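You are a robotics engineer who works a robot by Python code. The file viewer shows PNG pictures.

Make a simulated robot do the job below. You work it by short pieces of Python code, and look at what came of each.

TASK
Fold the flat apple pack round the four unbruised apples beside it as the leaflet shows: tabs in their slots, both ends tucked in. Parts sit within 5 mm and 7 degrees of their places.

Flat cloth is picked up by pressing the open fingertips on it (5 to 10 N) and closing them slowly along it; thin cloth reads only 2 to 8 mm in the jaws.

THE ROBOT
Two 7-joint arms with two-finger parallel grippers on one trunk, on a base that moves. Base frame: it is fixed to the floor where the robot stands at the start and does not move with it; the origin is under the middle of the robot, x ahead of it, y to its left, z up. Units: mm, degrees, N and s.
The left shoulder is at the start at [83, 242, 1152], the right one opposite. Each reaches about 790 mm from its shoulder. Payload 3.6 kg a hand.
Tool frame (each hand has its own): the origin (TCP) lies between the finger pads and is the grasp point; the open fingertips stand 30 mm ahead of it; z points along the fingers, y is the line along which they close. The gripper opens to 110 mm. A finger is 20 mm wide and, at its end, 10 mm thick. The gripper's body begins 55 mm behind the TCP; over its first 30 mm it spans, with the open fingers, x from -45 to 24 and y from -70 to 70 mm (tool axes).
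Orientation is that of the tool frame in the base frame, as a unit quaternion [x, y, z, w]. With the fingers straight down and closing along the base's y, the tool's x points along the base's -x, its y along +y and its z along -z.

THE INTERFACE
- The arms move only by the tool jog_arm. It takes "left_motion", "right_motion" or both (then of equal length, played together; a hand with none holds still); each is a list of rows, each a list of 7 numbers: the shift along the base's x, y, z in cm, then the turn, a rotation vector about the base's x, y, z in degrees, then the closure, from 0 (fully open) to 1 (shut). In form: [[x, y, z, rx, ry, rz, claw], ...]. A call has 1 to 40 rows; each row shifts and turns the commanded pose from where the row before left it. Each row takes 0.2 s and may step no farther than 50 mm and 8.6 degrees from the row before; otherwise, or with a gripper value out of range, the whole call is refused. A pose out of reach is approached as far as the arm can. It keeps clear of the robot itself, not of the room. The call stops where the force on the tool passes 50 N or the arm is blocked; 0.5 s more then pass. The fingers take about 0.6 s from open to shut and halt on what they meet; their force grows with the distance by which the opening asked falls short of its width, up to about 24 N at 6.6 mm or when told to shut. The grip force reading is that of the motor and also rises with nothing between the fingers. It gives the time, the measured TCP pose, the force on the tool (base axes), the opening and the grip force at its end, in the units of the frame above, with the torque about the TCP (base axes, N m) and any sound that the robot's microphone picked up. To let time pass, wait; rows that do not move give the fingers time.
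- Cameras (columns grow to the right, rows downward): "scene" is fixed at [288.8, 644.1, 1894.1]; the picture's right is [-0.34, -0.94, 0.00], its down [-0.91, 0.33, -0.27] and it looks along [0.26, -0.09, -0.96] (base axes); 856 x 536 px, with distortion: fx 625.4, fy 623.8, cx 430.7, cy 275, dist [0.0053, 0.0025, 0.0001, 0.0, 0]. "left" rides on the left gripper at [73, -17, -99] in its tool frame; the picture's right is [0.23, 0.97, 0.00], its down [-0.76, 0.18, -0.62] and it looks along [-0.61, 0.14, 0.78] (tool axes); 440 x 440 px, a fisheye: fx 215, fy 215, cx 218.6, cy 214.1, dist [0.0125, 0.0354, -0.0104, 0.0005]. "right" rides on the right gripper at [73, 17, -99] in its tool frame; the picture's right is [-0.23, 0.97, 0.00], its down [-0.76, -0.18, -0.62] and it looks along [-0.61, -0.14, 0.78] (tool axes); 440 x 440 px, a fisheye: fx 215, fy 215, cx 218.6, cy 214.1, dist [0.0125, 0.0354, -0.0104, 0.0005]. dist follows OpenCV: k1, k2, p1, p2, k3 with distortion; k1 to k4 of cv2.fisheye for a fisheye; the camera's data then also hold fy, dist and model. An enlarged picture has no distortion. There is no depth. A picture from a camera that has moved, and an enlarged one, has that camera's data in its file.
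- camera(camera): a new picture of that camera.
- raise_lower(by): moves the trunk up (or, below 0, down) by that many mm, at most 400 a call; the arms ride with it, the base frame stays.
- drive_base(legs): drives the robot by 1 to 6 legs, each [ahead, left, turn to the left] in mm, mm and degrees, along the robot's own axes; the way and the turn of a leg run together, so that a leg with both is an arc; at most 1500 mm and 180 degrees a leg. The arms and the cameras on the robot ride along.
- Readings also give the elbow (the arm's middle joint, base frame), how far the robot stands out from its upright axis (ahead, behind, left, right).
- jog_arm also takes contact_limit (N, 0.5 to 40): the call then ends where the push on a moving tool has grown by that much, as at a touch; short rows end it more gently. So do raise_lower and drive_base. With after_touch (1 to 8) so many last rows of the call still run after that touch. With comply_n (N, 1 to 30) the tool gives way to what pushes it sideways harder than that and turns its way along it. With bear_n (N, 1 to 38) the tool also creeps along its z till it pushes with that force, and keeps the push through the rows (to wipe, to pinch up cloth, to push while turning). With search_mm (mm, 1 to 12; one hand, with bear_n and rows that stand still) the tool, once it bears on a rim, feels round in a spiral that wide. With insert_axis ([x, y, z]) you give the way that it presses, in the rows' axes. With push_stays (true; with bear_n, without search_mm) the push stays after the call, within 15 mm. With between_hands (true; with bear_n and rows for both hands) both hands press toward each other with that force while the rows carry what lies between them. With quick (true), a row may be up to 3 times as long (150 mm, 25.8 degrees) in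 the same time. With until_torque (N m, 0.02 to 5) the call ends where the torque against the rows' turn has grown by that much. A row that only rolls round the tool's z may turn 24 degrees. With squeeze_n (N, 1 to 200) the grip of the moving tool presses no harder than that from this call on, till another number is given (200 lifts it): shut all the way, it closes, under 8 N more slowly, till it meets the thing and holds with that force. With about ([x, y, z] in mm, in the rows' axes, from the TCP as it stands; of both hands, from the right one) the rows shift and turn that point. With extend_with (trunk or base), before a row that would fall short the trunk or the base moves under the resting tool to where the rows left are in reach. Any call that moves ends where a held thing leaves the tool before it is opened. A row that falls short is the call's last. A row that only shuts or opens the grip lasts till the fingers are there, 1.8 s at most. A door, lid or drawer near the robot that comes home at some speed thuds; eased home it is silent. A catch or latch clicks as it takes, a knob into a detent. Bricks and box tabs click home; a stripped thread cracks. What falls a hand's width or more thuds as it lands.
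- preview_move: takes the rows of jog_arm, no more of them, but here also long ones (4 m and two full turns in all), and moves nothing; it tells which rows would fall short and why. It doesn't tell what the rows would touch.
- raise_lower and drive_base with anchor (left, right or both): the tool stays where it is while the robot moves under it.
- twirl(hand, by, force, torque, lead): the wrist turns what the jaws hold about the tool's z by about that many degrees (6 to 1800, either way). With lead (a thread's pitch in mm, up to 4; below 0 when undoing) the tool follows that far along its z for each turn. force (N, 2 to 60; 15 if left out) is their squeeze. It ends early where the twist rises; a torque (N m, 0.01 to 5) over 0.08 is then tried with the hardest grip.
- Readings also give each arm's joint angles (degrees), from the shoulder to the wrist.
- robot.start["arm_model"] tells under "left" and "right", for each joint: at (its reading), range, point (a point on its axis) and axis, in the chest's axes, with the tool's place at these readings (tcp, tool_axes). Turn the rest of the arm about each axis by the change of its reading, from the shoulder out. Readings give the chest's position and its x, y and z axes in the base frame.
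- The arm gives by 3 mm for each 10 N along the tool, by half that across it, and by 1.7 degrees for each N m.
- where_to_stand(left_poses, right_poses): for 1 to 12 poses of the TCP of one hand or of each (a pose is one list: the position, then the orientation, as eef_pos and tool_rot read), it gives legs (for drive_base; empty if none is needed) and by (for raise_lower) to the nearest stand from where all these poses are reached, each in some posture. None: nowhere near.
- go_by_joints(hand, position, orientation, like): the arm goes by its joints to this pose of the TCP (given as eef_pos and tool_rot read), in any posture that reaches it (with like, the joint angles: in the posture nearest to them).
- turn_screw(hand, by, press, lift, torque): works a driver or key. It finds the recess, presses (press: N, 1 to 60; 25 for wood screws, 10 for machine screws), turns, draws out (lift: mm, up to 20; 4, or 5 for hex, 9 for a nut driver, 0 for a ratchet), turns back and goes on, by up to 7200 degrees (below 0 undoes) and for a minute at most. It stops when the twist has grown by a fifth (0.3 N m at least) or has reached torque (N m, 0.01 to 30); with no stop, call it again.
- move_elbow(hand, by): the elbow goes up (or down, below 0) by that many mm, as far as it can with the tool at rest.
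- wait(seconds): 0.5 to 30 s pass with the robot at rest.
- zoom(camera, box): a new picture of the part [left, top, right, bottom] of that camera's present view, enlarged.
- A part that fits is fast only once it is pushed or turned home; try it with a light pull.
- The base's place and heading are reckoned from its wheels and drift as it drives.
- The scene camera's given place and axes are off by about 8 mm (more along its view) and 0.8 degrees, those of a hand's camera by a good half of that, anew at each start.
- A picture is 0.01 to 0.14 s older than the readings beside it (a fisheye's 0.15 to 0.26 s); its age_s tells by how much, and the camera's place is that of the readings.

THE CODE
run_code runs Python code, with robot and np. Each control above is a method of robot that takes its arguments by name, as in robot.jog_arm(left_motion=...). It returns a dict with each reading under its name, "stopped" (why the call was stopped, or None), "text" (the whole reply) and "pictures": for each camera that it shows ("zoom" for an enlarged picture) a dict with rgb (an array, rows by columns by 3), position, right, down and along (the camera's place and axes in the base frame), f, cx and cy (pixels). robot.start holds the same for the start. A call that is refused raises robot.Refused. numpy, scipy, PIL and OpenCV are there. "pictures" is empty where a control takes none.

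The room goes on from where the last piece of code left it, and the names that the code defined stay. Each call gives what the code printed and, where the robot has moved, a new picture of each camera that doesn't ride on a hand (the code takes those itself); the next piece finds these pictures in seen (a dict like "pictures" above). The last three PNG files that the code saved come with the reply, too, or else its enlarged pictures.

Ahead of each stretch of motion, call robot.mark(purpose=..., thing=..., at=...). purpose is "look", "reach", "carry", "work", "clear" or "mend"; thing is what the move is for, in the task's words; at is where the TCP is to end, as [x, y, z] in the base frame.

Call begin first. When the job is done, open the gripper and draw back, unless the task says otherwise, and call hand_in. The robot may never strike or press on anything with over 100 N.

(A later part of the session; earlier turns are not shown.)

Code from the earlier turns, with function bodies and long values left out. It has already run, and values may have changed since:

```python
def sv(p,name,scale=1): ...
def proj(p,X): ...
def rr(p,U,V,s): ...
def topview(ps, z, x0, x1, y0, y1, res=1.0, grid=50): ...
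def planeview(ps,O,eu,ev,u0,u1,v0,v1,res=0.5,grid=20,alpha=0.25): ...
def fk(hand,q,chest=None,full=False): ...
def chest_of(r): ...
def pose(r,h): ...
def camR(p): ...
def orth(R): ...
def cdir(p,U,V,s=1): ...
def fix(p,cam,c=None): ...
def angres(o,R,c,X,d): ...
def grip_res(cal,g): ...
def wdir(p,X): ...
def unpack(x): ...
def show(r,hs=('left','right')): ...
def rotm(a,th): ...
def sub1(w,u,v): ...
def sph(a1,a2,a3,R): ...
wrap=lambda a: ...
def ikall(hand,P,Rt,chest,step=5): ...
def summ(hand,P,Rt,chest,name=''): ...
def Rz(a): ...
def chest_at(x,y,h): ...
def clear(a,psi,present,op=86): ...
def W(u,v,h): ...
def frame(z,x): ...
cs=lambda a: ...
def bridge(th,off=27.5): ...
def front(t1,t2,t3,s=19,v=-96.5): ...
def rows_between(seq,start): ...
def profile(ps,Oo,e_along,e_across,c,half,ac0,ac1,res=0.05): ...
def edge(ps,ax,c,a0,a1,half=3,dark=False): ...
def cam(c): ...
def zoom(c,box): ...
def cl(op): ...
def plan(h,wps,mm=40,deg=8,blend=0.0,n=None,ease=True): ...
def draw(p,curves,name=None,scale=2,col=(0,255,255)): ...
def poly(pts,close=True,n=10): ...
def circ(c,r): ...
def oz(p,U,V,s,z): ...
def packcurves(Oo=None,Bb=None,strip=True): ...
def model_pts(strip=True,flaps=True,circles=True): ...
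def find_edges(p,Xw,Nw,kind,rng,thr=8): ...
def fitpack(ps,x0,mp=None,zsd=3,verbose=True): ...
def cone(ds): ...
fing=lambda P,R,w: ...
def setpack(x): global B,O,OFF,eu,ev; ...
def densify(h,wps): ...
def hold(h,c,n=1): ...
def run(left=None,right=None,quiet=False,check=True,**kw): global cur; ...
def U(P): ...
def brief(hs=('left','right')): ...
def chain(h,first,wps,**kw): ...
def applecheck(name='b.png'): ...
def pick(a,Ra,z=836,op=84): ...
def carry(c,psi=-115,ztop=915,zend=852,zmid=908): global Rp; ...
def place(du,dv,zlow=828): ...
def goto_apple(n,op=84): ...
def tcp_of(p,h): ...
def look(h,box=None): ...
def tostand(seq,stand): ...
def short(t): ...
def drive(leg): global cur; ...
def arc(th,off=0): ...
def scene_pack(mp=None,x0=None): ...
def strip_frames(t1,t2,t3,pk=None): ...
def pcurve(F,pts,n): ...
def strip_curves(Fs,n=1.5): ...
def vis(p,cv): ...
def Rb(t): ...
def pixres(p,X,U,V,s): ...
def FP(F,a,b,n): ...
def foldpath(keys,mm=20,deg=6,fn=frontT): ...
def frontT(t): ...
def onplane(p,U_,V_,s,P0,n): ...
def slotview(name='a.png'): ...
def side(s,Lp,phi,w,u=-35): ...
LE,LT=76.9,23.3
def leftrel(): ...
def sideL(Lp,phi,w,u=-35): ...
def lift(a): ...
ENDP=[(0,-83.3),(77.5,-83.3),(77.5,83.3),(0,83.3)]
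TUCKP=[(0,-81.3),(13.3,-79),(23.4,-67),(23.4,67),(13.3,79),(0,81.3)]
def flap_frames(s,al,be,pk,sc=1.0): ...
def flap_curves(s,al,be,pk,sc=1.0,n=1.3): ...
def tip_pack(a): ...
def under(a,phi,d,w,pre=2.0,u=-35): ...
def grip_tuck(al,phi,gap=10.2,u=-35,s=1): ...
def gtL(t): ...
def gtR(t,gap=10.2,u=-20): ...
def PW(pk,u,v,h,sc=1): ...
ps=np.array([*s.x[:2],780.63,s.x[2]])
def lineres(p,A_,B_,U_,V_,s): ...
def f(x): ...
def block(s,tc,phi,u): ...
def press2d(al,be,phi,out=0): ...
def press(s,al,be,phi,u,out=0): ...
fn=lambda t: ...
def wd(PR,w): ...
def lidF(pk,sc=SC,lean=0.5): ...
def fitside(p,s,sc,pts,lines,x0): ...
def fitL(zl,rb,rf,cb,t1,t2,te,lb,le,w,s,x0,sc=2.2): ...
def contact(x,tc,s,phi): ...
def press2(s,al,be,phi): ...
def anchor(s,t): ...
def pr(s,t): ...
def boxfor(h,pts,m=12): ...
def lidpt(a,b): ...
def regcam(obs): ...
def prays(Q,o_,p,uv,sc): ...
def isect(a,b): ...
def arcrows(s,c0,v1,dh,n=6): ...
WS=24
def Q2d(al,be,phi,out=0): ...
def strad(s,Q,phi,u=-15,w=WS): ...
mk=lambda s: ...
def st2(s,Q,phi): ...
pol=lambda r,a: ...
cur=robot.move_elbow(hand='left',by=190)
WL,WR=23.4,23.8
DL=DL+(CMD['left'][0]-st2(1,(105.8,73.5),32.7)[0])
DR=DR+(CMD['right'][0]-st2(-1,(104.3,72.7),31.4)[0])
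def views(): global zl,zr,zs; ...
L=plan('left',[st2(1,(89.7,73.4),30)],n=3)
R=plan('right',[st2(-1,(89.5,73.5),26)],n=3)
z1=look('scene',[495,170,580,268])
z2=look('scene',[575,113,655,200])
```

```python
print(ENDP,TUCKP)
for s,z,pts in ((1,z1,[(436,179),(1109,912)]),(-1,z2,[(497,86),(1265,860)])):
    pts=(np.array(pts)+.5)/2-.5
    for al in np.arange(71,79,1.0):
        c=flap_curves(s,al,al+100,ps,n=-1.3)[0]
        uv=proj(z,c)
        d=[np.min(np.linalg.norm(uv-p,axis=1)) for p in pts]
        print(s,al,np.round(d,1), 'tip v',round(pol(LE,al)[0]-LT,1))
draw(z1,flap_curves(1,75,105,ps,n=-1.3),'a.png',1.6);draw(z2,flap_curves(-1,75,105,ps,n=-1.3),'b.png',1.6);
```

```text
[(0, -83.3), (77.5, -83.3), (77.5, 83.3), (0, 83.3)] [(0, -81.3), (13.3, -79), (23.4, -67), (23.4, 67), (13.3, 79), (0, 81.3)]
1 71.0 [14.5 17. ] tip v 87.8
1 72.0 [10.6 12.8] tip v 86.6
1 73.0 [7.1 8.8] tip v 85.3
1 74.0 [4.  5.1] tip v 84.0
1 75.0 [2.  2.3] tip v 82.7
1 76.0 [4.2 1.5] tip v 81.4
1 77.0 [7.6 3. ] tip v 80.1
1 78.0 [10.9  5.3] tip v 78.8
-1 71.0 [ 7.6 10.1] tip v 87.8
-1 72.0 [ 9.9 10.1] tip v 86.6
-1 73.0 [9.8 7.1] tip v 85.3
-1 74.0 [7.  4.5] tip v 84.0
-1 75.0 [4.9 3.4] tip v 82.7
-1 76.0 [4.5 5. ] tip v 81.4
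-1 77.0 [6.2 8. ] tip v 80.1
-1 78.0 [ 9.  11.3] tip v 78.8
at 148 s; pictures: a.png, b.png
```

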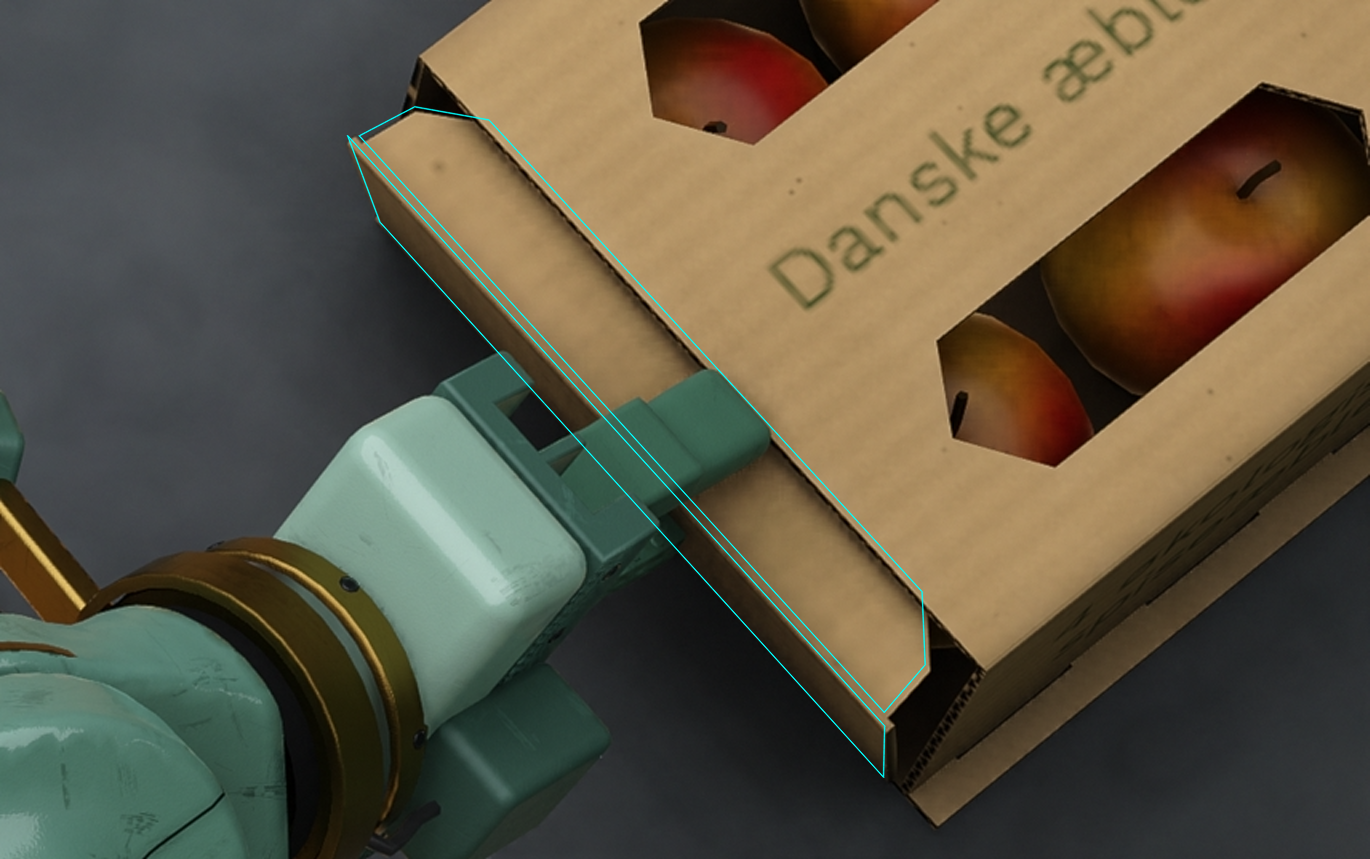

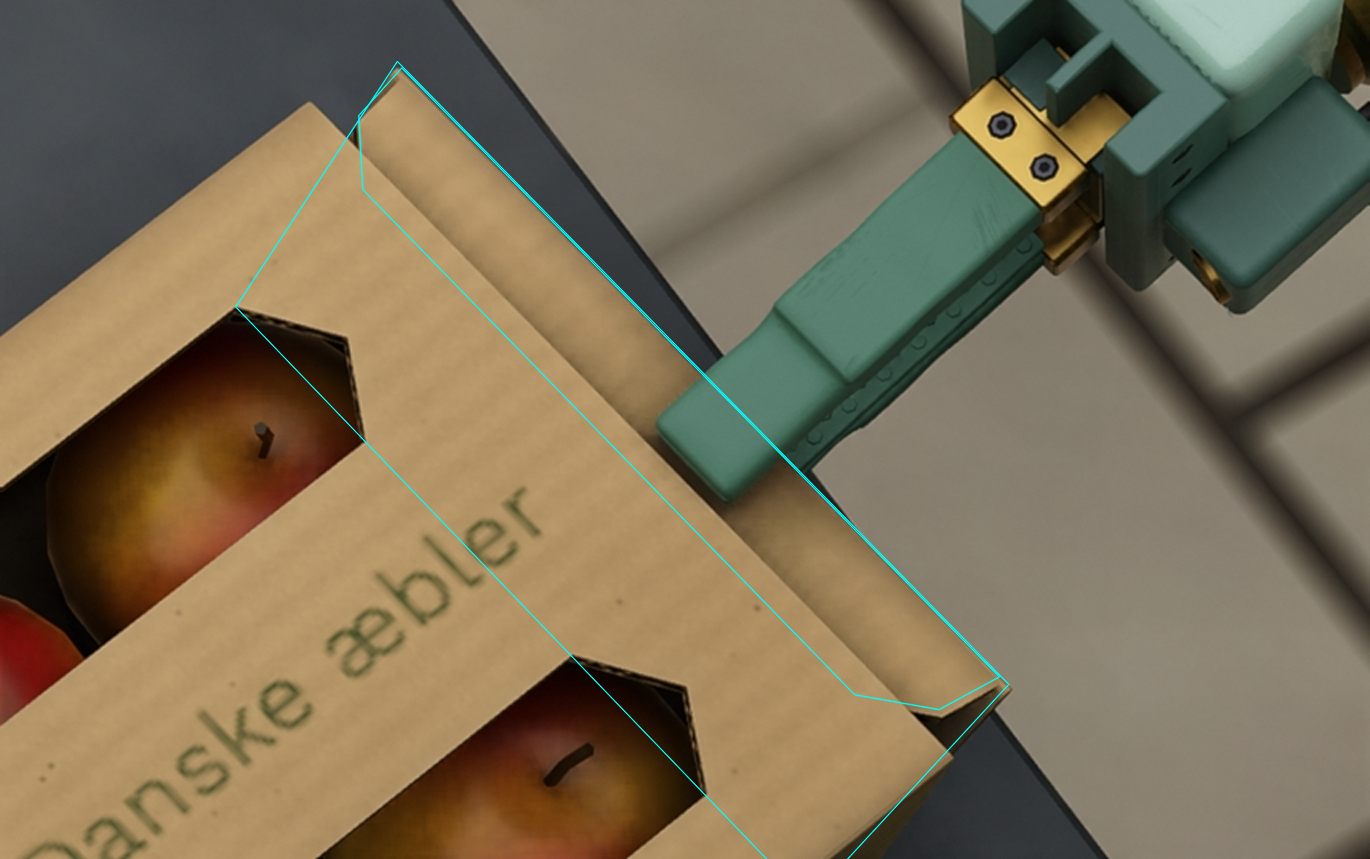

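```python
pl=[(89.6,76.5),(89.2,80.0),(87.5,82.5),(84.0,82.8),(80.5,82.8)]
pr=[(89.4,76.6),(89.0,80.2),(87.6,82.8),(84.6,83.2),(81.8,83.2)]
L=[st2(1,q,30) for q in pl]; R=[st2(-1,q,26) for q in pr]
run(left=L,right=R,contact_limit=8)
print(cur['left_elbow'],cur['right_elbow'])
views()
```

```text
t 149.7 stopped: None
  left [588.6 343.1 872.5] pack [-14.76 117.64  90.9 ] err [ 1.2   0.59 -0.01] [ 0.11  0.03 -0.13] 
     F [-0.94  4.48  1.1 ] T [ 0.09  0.   -0.03] open 23.3 grip 0.4 q [128, 58, -113, 132, 134, -26, -125]
  right [667.2 126.2 868.9] pack [ -14.2  -113.07   87.3 ] err [ 1.24 -0.36 -1.08] [-0.56 -0.02 -0.03] 
     F [ 0.27 -4.88 -2.4 ] T [-0.17 -0.02  0.  ] open 24.4 grip 1.3 q [-50, 109, 62, 123, -40, 49, -1]
   ['stops so far: 1']
[346.2, 711.6, 1029.9] [588.8, -282.7, 1014.4]
at 150 s; pictures: scene, a.png, b.png, c.png
```

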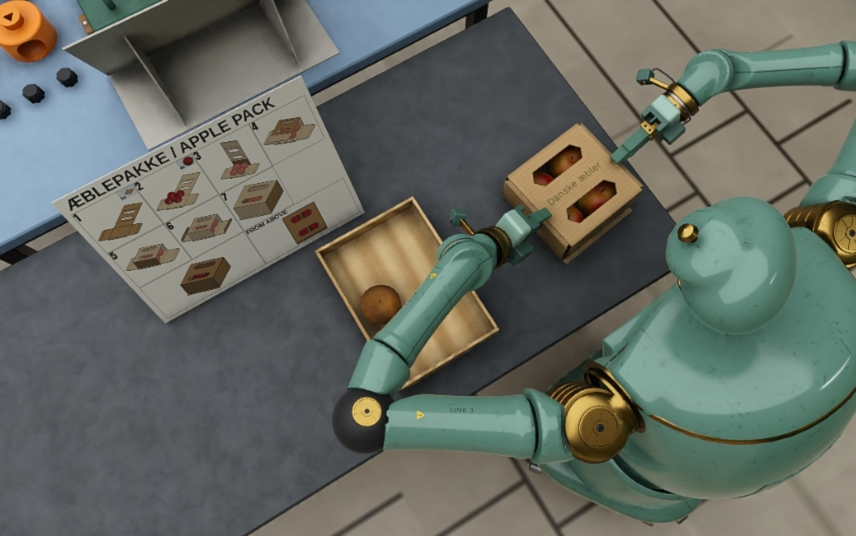

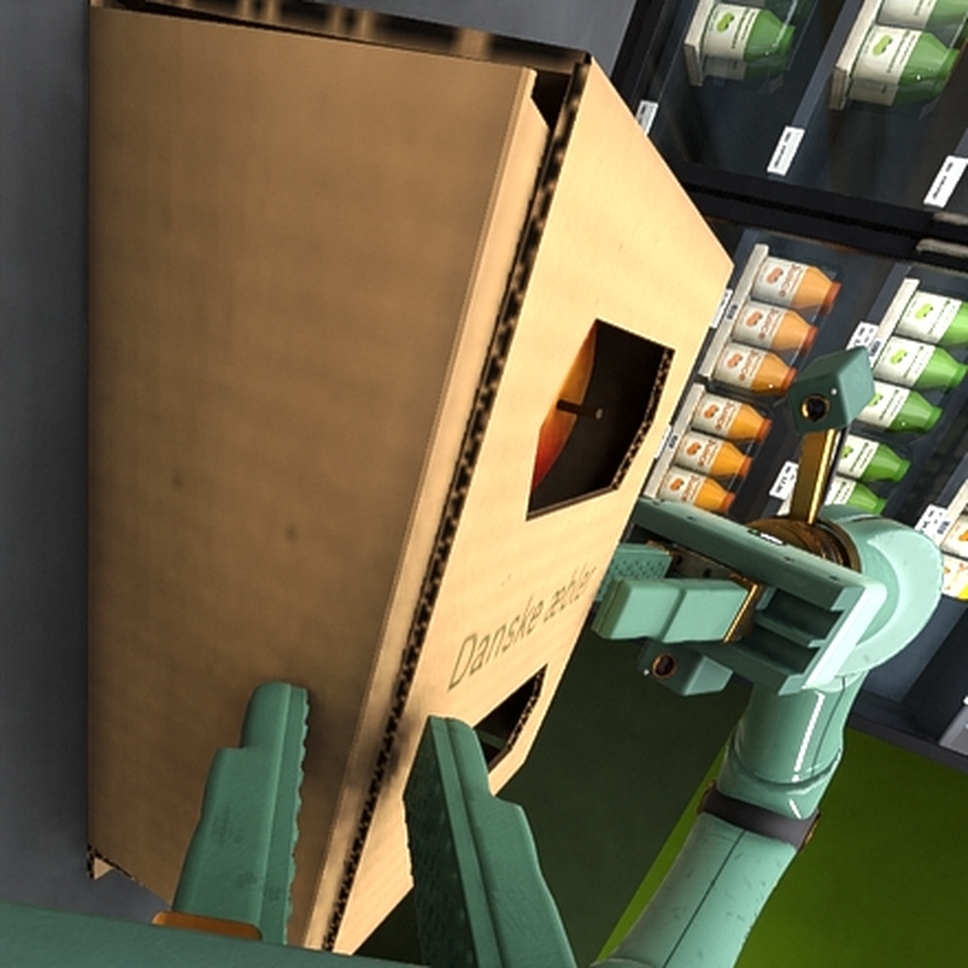

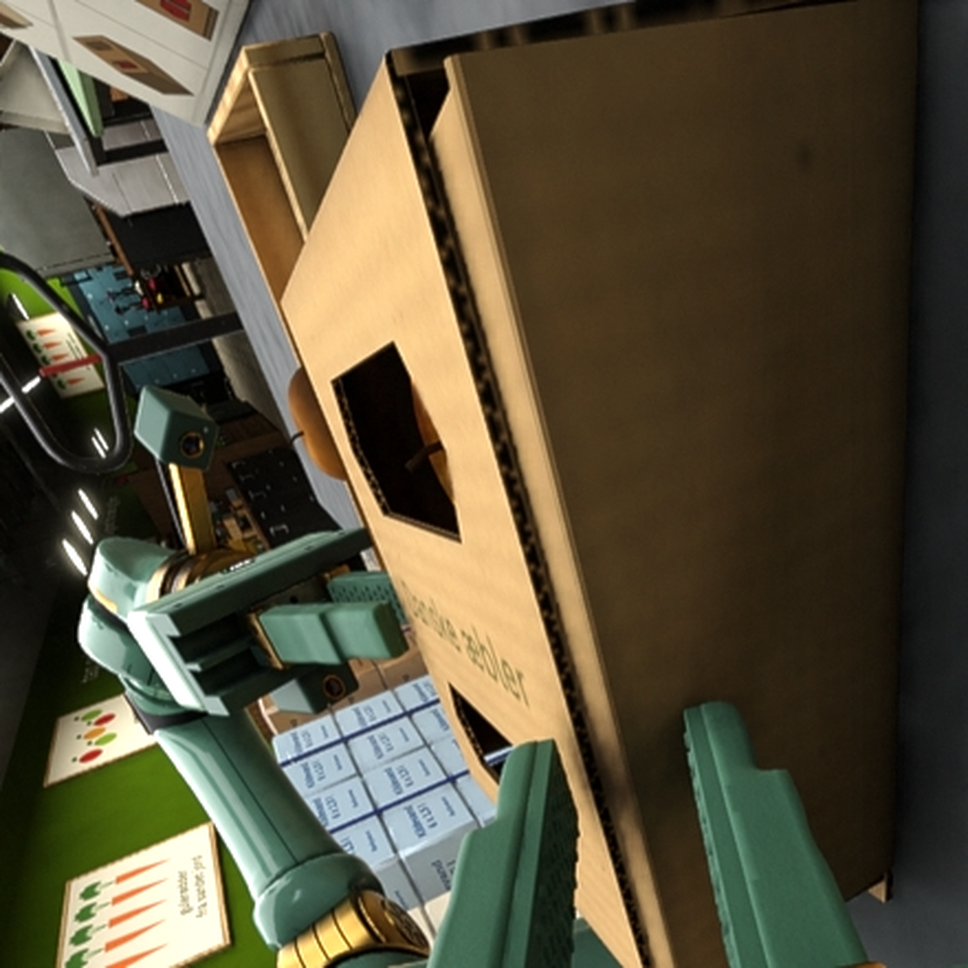

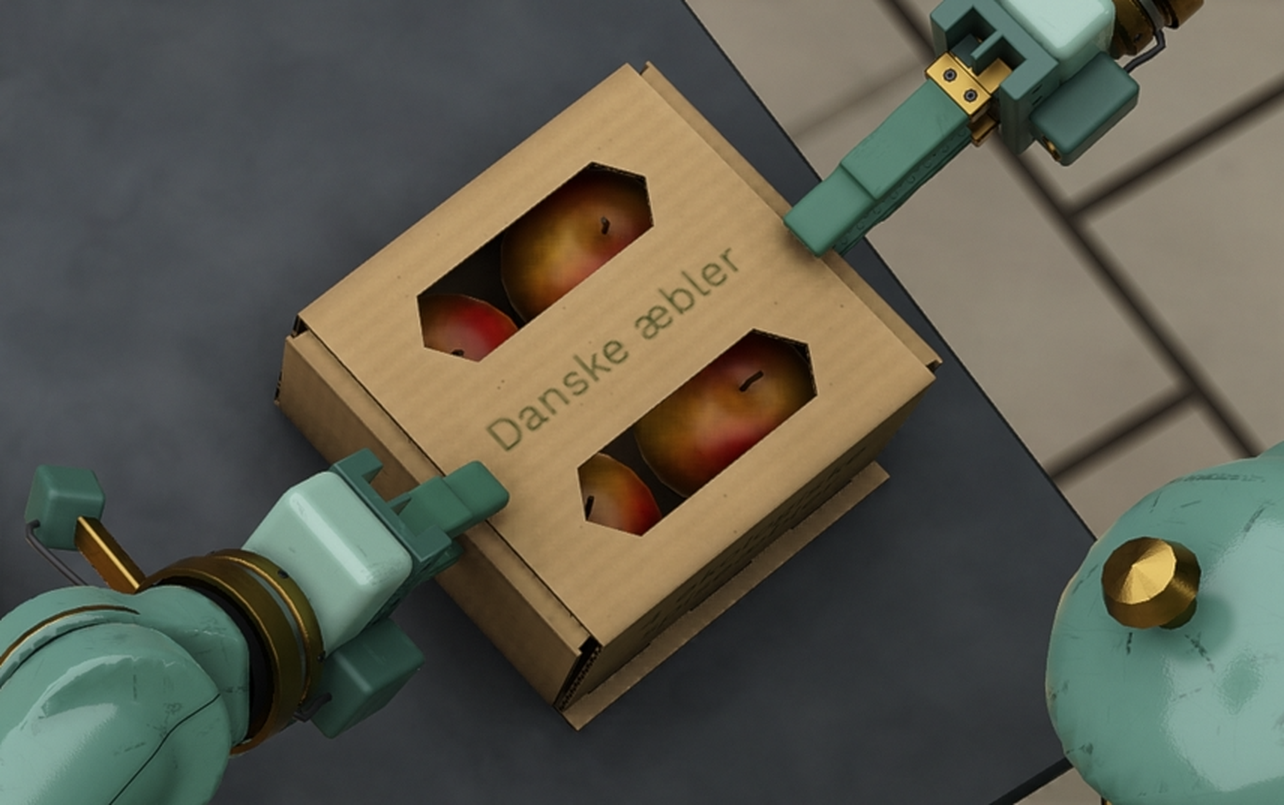

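```python
L=[st2(1,(v,82.8),30) for v in (79,77.3,75.8,74.6)]; R=[st2(-1,(v,83.4),26) for v in (80.3,78.6,77.1,75.9)]
run(left=L,right=R,contact_limit=8)
print(cur['left_elbow'],cur['right_elbow'])
views()
```

```text
t 150.8 stopped: None
  left [591.5 337.7 871.5] pack [-13.86 111.57  89.9 ] err [ 2.1   0.42 -1.01] [-0.04  0.09 -0.28] 
     F [-2.59  4.33  2.  ] T [ 0.05  0.06 -0.05] open 23.2 grip 0.3 q [128, 57, -113, 132, 133, -26, -125]
  right [664.4 131.6 869.1] pack [ -15.01 -107.04   87.5 ] err [ 0.43 -0.23 -1.08] [-0.56 -0.02 -0.03] 
     F [ 0.84 -3.28 -1.7 ] T [-0.08 -0.02 -0.02] open 24.3 grip 1.6 q [-50, 110, 62, 123, -39, 48, 0]
   ['stops so far: 1']
[357.2, 709.0, 1030.9] [591.7, -282.0, 1013.6]
at 151 s; pictures: scene, a.png, b.png, c.png
```

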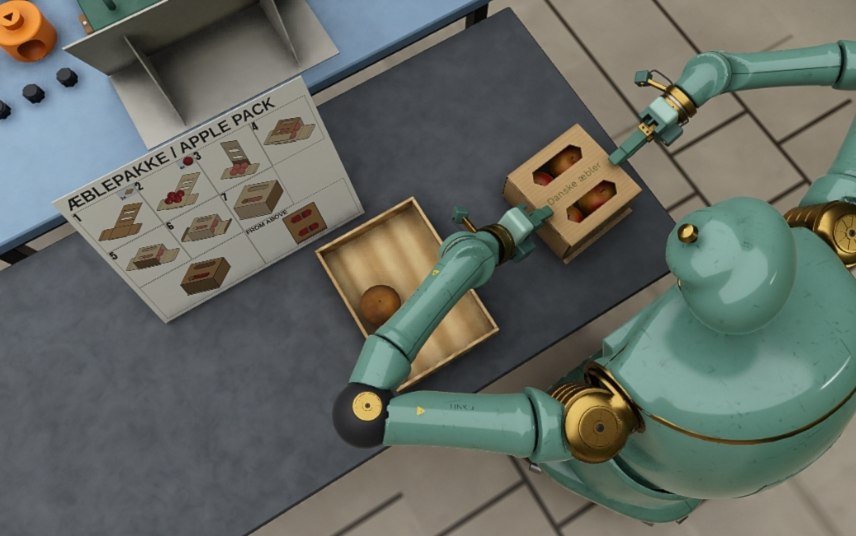

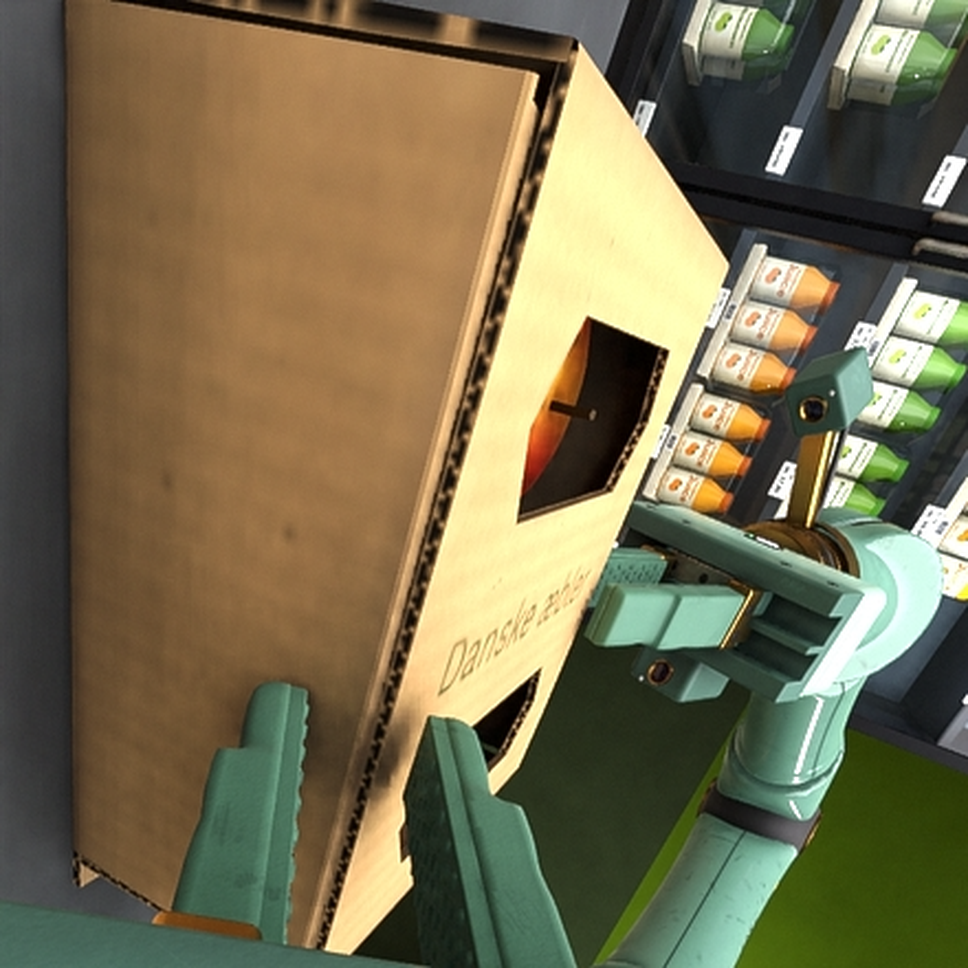

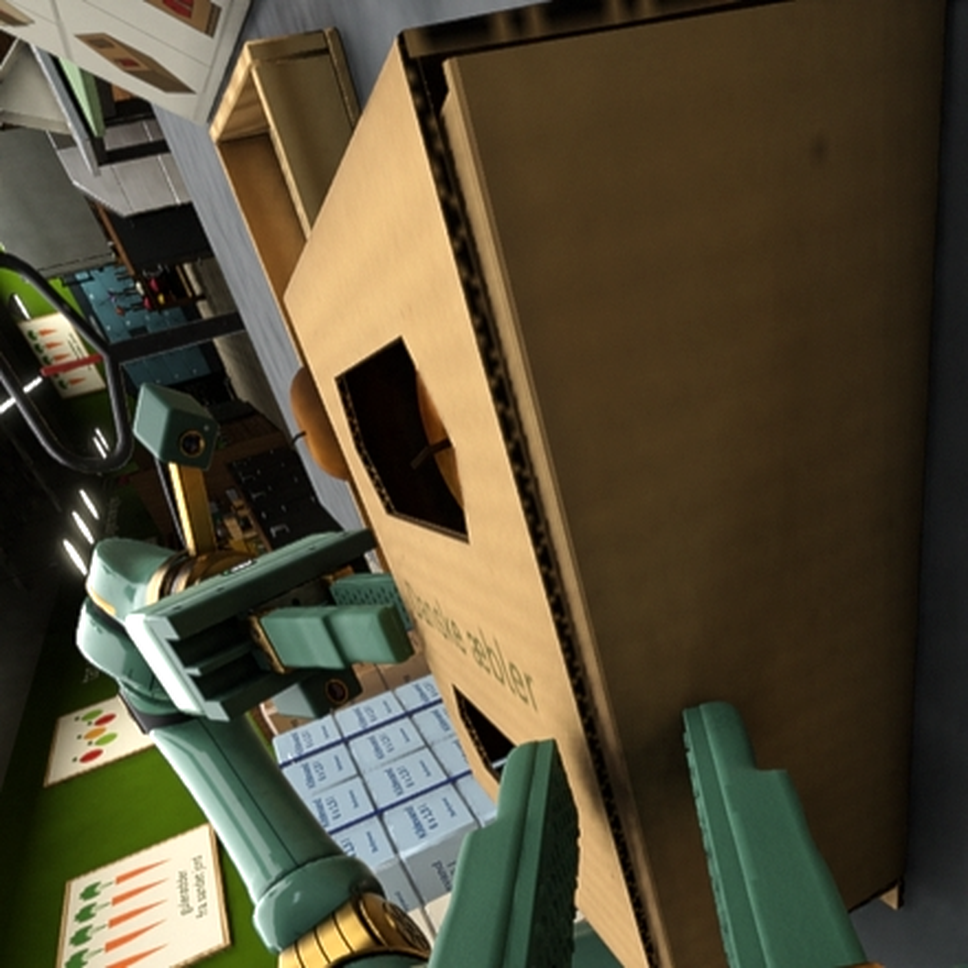

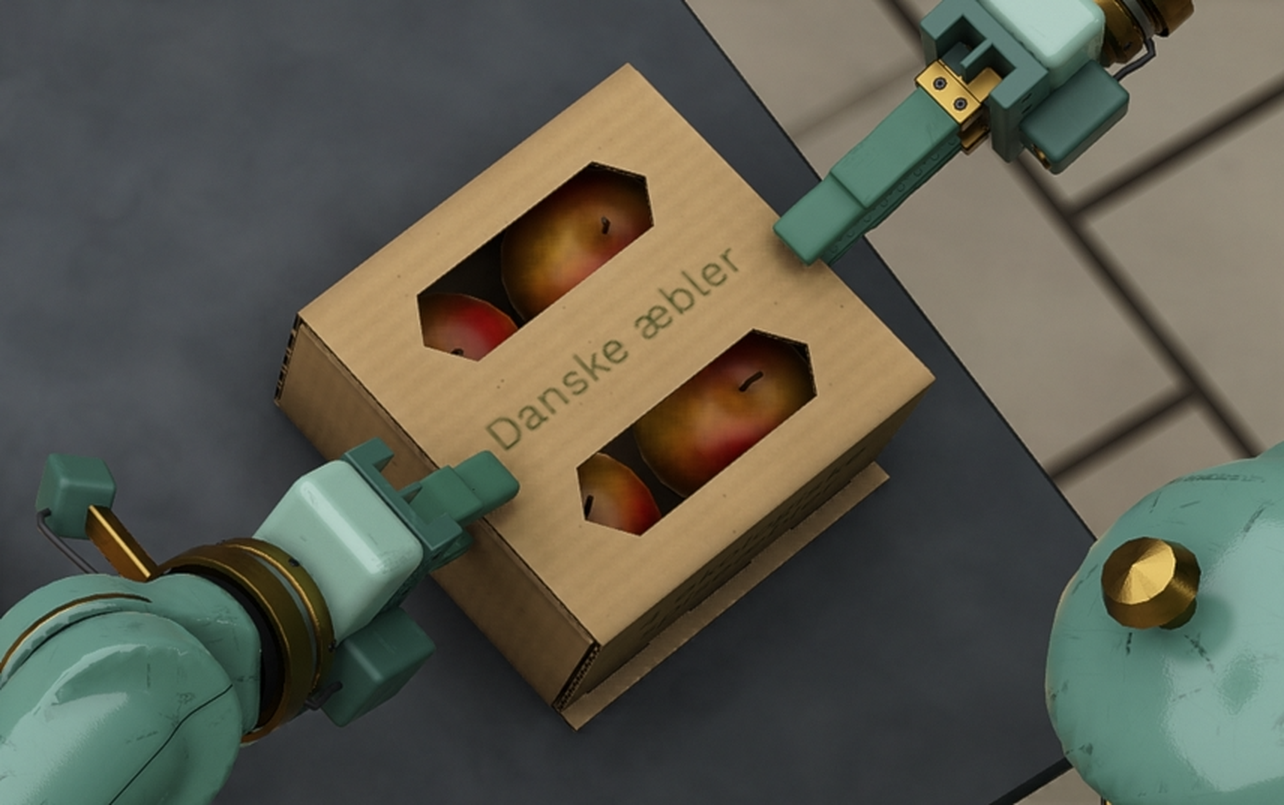

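```python
print(cur['text'])
z1=look('scene',[495,170,580,268])
draw(z1,flap_curves(1,90,90,ps,n=-1.3)[:1],'a.png',2)
zl2=look('left',[215,10,300,90]); sv(np.clip(zl2['rgb']*1.3,0,255).astype(np.uint8),'b.png',2)
zr2=look('right',[140,5,225,85]); sv(np.clip(zr2['rgb']*1.8,0,255).astype(np.uint8),'c.png',2)
```

```text
time_s: 150.8
left_eef_pos: [591.5, 337.7, 871.5]
left_tool_rot: [0.853, 0.147, 0.084, 0.493]
left_ft_force: [-3.9, 3.2, 2.0]
left_wrist_torque: [0.03, 0.07, -0.05]
left_opening: 23.2
left_gripper_force: 0.3
left_joint angles: [128.4, 57.2, -113.2, 131.8, 132.8, -25.5, -124.6]
left_elbow: [357.2, 709.0, 1030.9]
right_eef_pos: [664.4, 131.6, 869.1]
right_tool_rot: [0.838, 0.146, -0.09, -0.518]
right_ft_force: [1.9, -2.8, -1.7]
right_wrist_torque: [-0.07, -0.05, -0.02]
right_opening: 24.3
right_gripper_force: 1.6
right_joint angles: [-49.6, 110.0, 62.0, 123.2, -39.4, 48.1, -0.3]
right_elbow: [591.7, -282.0, 1013.6]
left joints allow a turn about the tool's z of: [60.0, -330.0]
right joints allow a turn about the tool's z of: [240.0, -170.0]
trunk travel left (down, up): [-106.0, 657.0]
robot x, y, heading: [172.8, 137.3, 17.2]
stands out: [575.0, 327.0, 559.0, 598.0]
chest position: [298.4, 180.9, 992.6]
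chest axes: [[0.8892, 0.2691, -0.37], [-0.2897, 0.9571, 0.0001], [0.3542, 0.1071, 0.929]]
stops so far: 1
at 151 s; pictures: a.png, b.png, c.png
```

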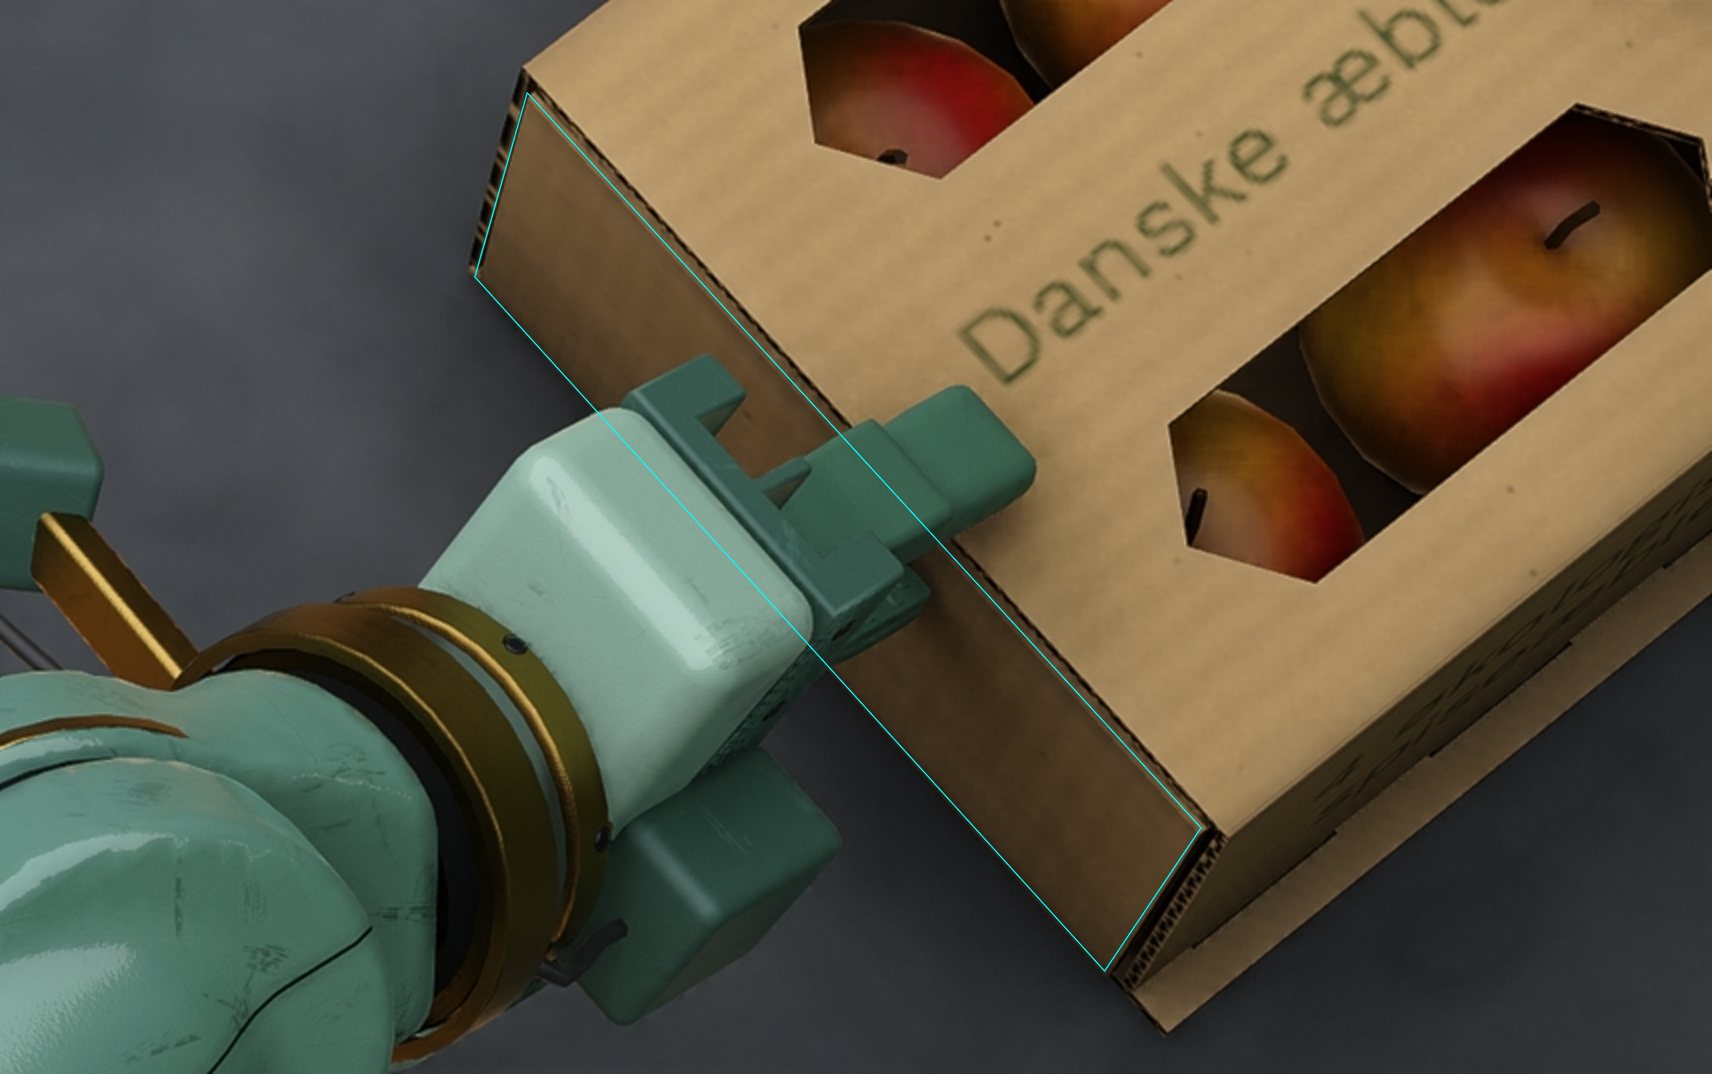

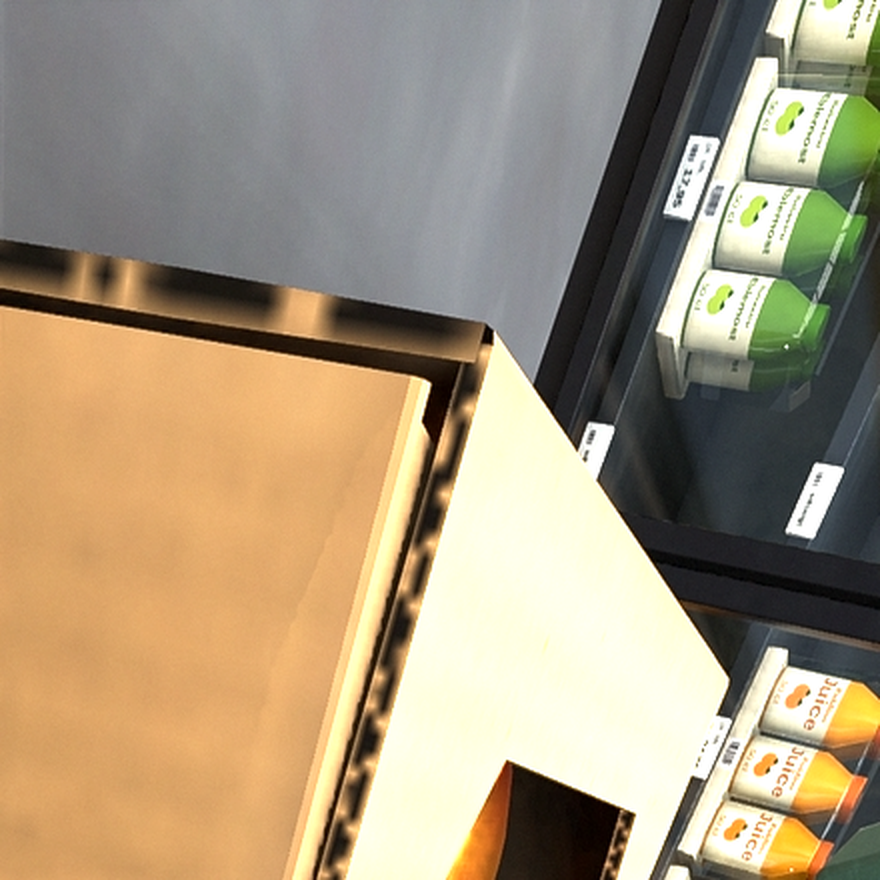

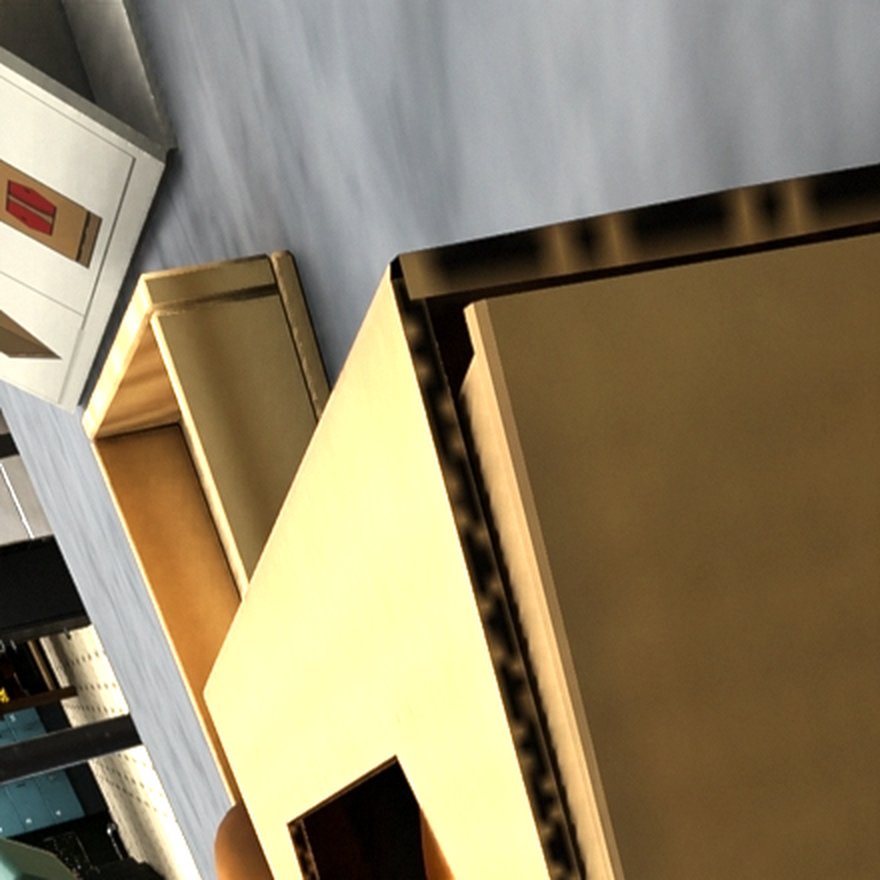

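```python
L=[st2(1,(v,82.9),30) for v in (73.6,73.6,73.6)]; R=[st2(-1,(v,83.4),26) for v in (74.6,74.6,74.6)]
run(left=L,right=R,contact_limit=8)
print(cur['left_elbow'],cur['right_elbow'])
z1=look('scene',[495,170,580,268]); z1a=z1
draw(z1,flap_curves(1,90,90,ps,n=-1.3)[:1],'a.png',2)
zl2=look('left',[215,10,300,90]); sv(np.clip(zl2['rgb']*1.0,0,255).astype(np.uint8),'b.png',2)
zr2=look('right',[140,5,225,85]); sv(np.clip(zr2['rgb']*1.5,0,255).astype(np.uint8),'c.png',2)
```

```text
t 151.6 stopped: None
  left [591.7 335.7 870.5] pack [-14.35 109.62  88.9 ] err [ 1.61 -0.52 -2.11] [ 0.11  0.03 -0.13] 
     F [-0.18  4.21  0.94] T [ 0.07 -0.01  0.03] open 23.1 grip 0.6 q [129, 57, -113, 132, 132, -25, -124]
  right [664.3 133.2 868.9] pack [ -14.56 -105.5    87.3 ] err [ 0.88  0.01 -1.28] [-0.41 -0.05 -0.02] 
     F [ 0.94 -4.6  -0.39] T [-0.15 -0.02  0.  ] open 24.2 grip 0.7 q [-50, 110, 62, 123, -39, 48, 0]
   ['stops so far: 1']
[353.2, 709.4, 1031.0] [591.0, -279.4, 1015.6]
at 152 s; pictures: scene, a.png, b.png, c.png
```

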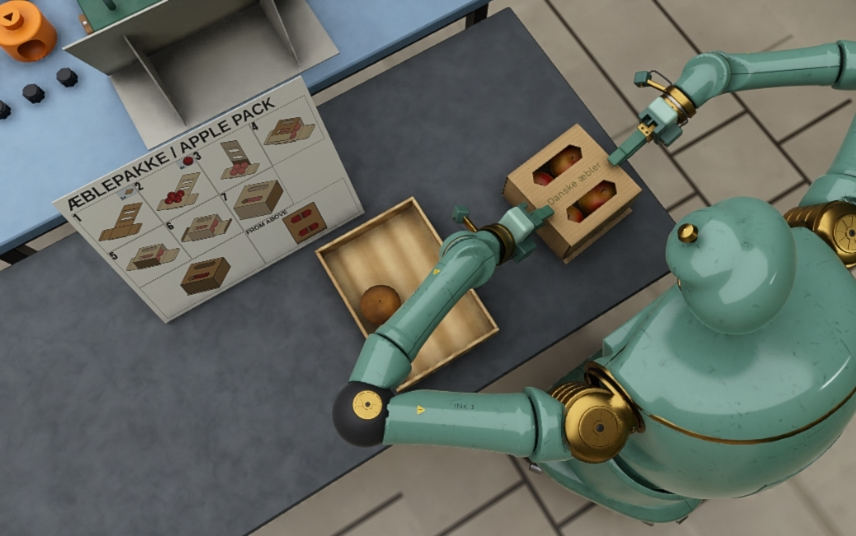

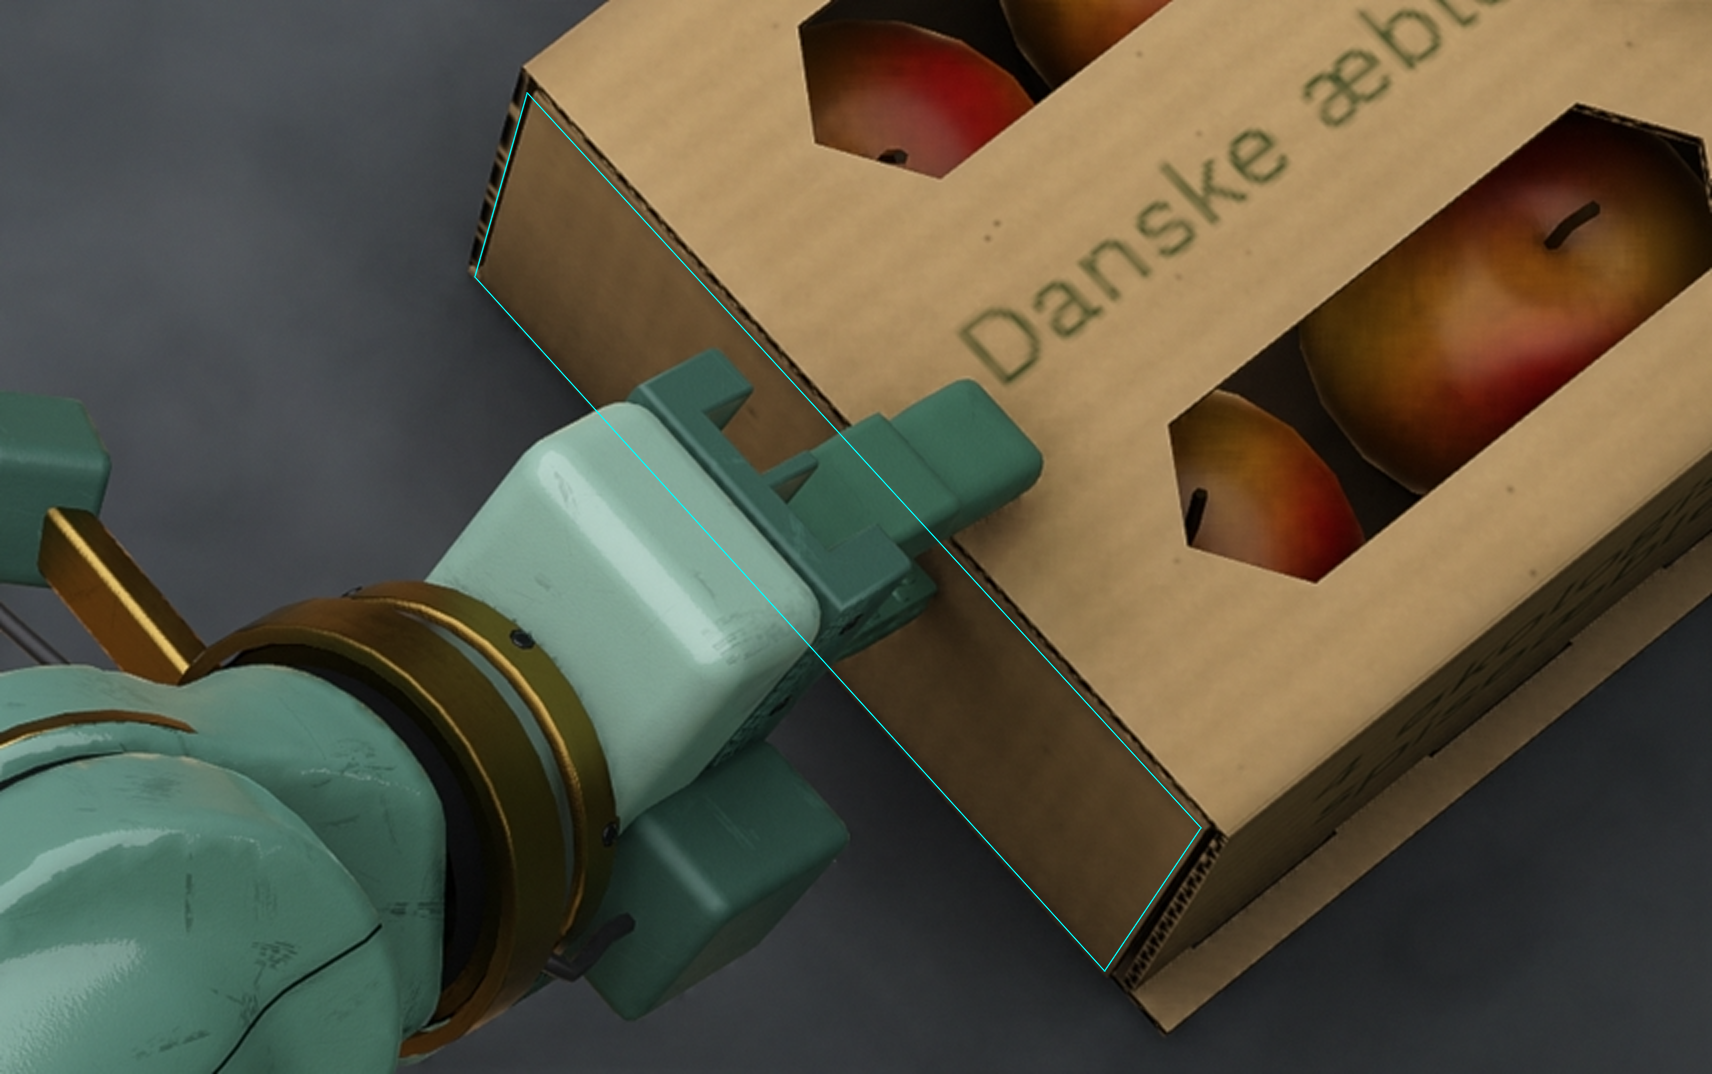

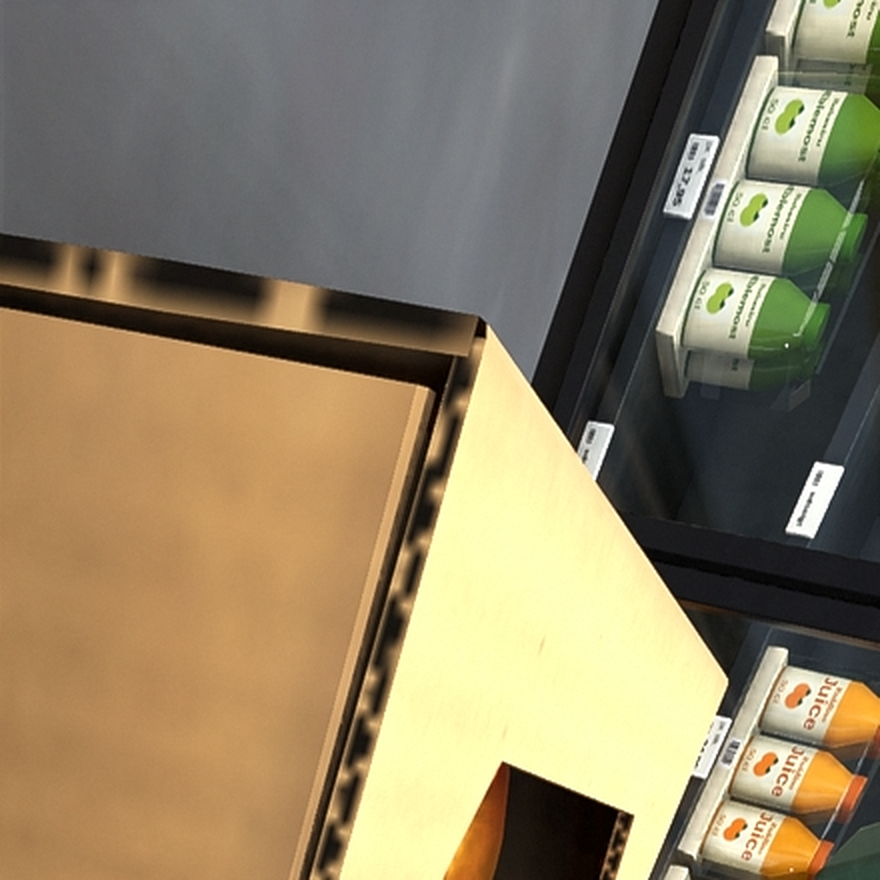

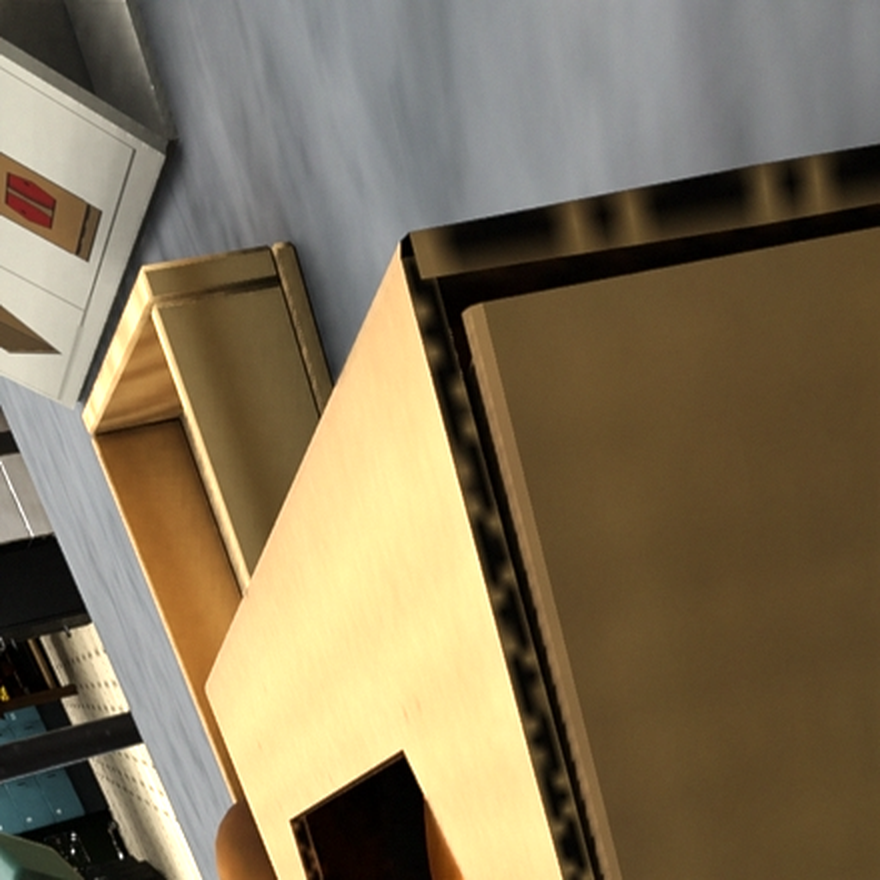

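```python
robot.mark(purpose='clear',thing='apple pack ends',at=list(map(float,st2(1,(81,84.5),30)[0])))
L=[st2(1,q,30) for q in ((75,83.2),(77.5,83.8),(81,84.5),(81,84.5),(81,84.5))]; R=[st2(-1,q,26) for q in ((76,83.6),(78.5,84),(82,84.5),(82,84.5),(82,84.5))]
run(left=L,right=R)
print(cur['left_elbow'],cur['right_elbow'])
z1=look('scene',[495,170,580,268]); z1b=z1
draw(z1,flap_curves(1,90,90,ps,n=-1.3)[:1],'a.png',2)
zl2=look('left',[215,10,300,90]); sv(np.clip(zl2['rgb']*1.0,0,255).astype(np.uint8),'b.png',2)
zr2=look('right',[140,5,225,85]); sv(np.clip(zr2['rgb']*1.5,0,255).astype(np.uint8),'c.png',2)
```

```text
t 153.3 stopped: None
  left [588.4 341.5 873.3] pack [-15.49 116.2   91.7 ] err [ 0.47 -1.35 -0.91] [-0.04  0.05 -0.12] 
     F [-0.12 -0.    0.31] T [-0.03 -0.04  0.  ] open 22.8 grip 0.0 q [128, 58, -112, 132, 134, -27, -125]
  right [666.  126.1 870.6] pack [ -15.36 -112.75   89.  ] err [ 0.08  0.15 -0.68] [-0.14  0.    0.03] 
     F [-0.07 -0.23 -0.17] T [0.03 0.02 0.  ] open 23.9 grip 0.0 q [-49, 109, 62, 123, -39, 50, -1]
   ['stops so far: 1']
[345.3, 708.5, 1028.3] [586.9, -284.8, 1012.9]
at 153 s; pictures: scene, a.png, b.png, c.png
```

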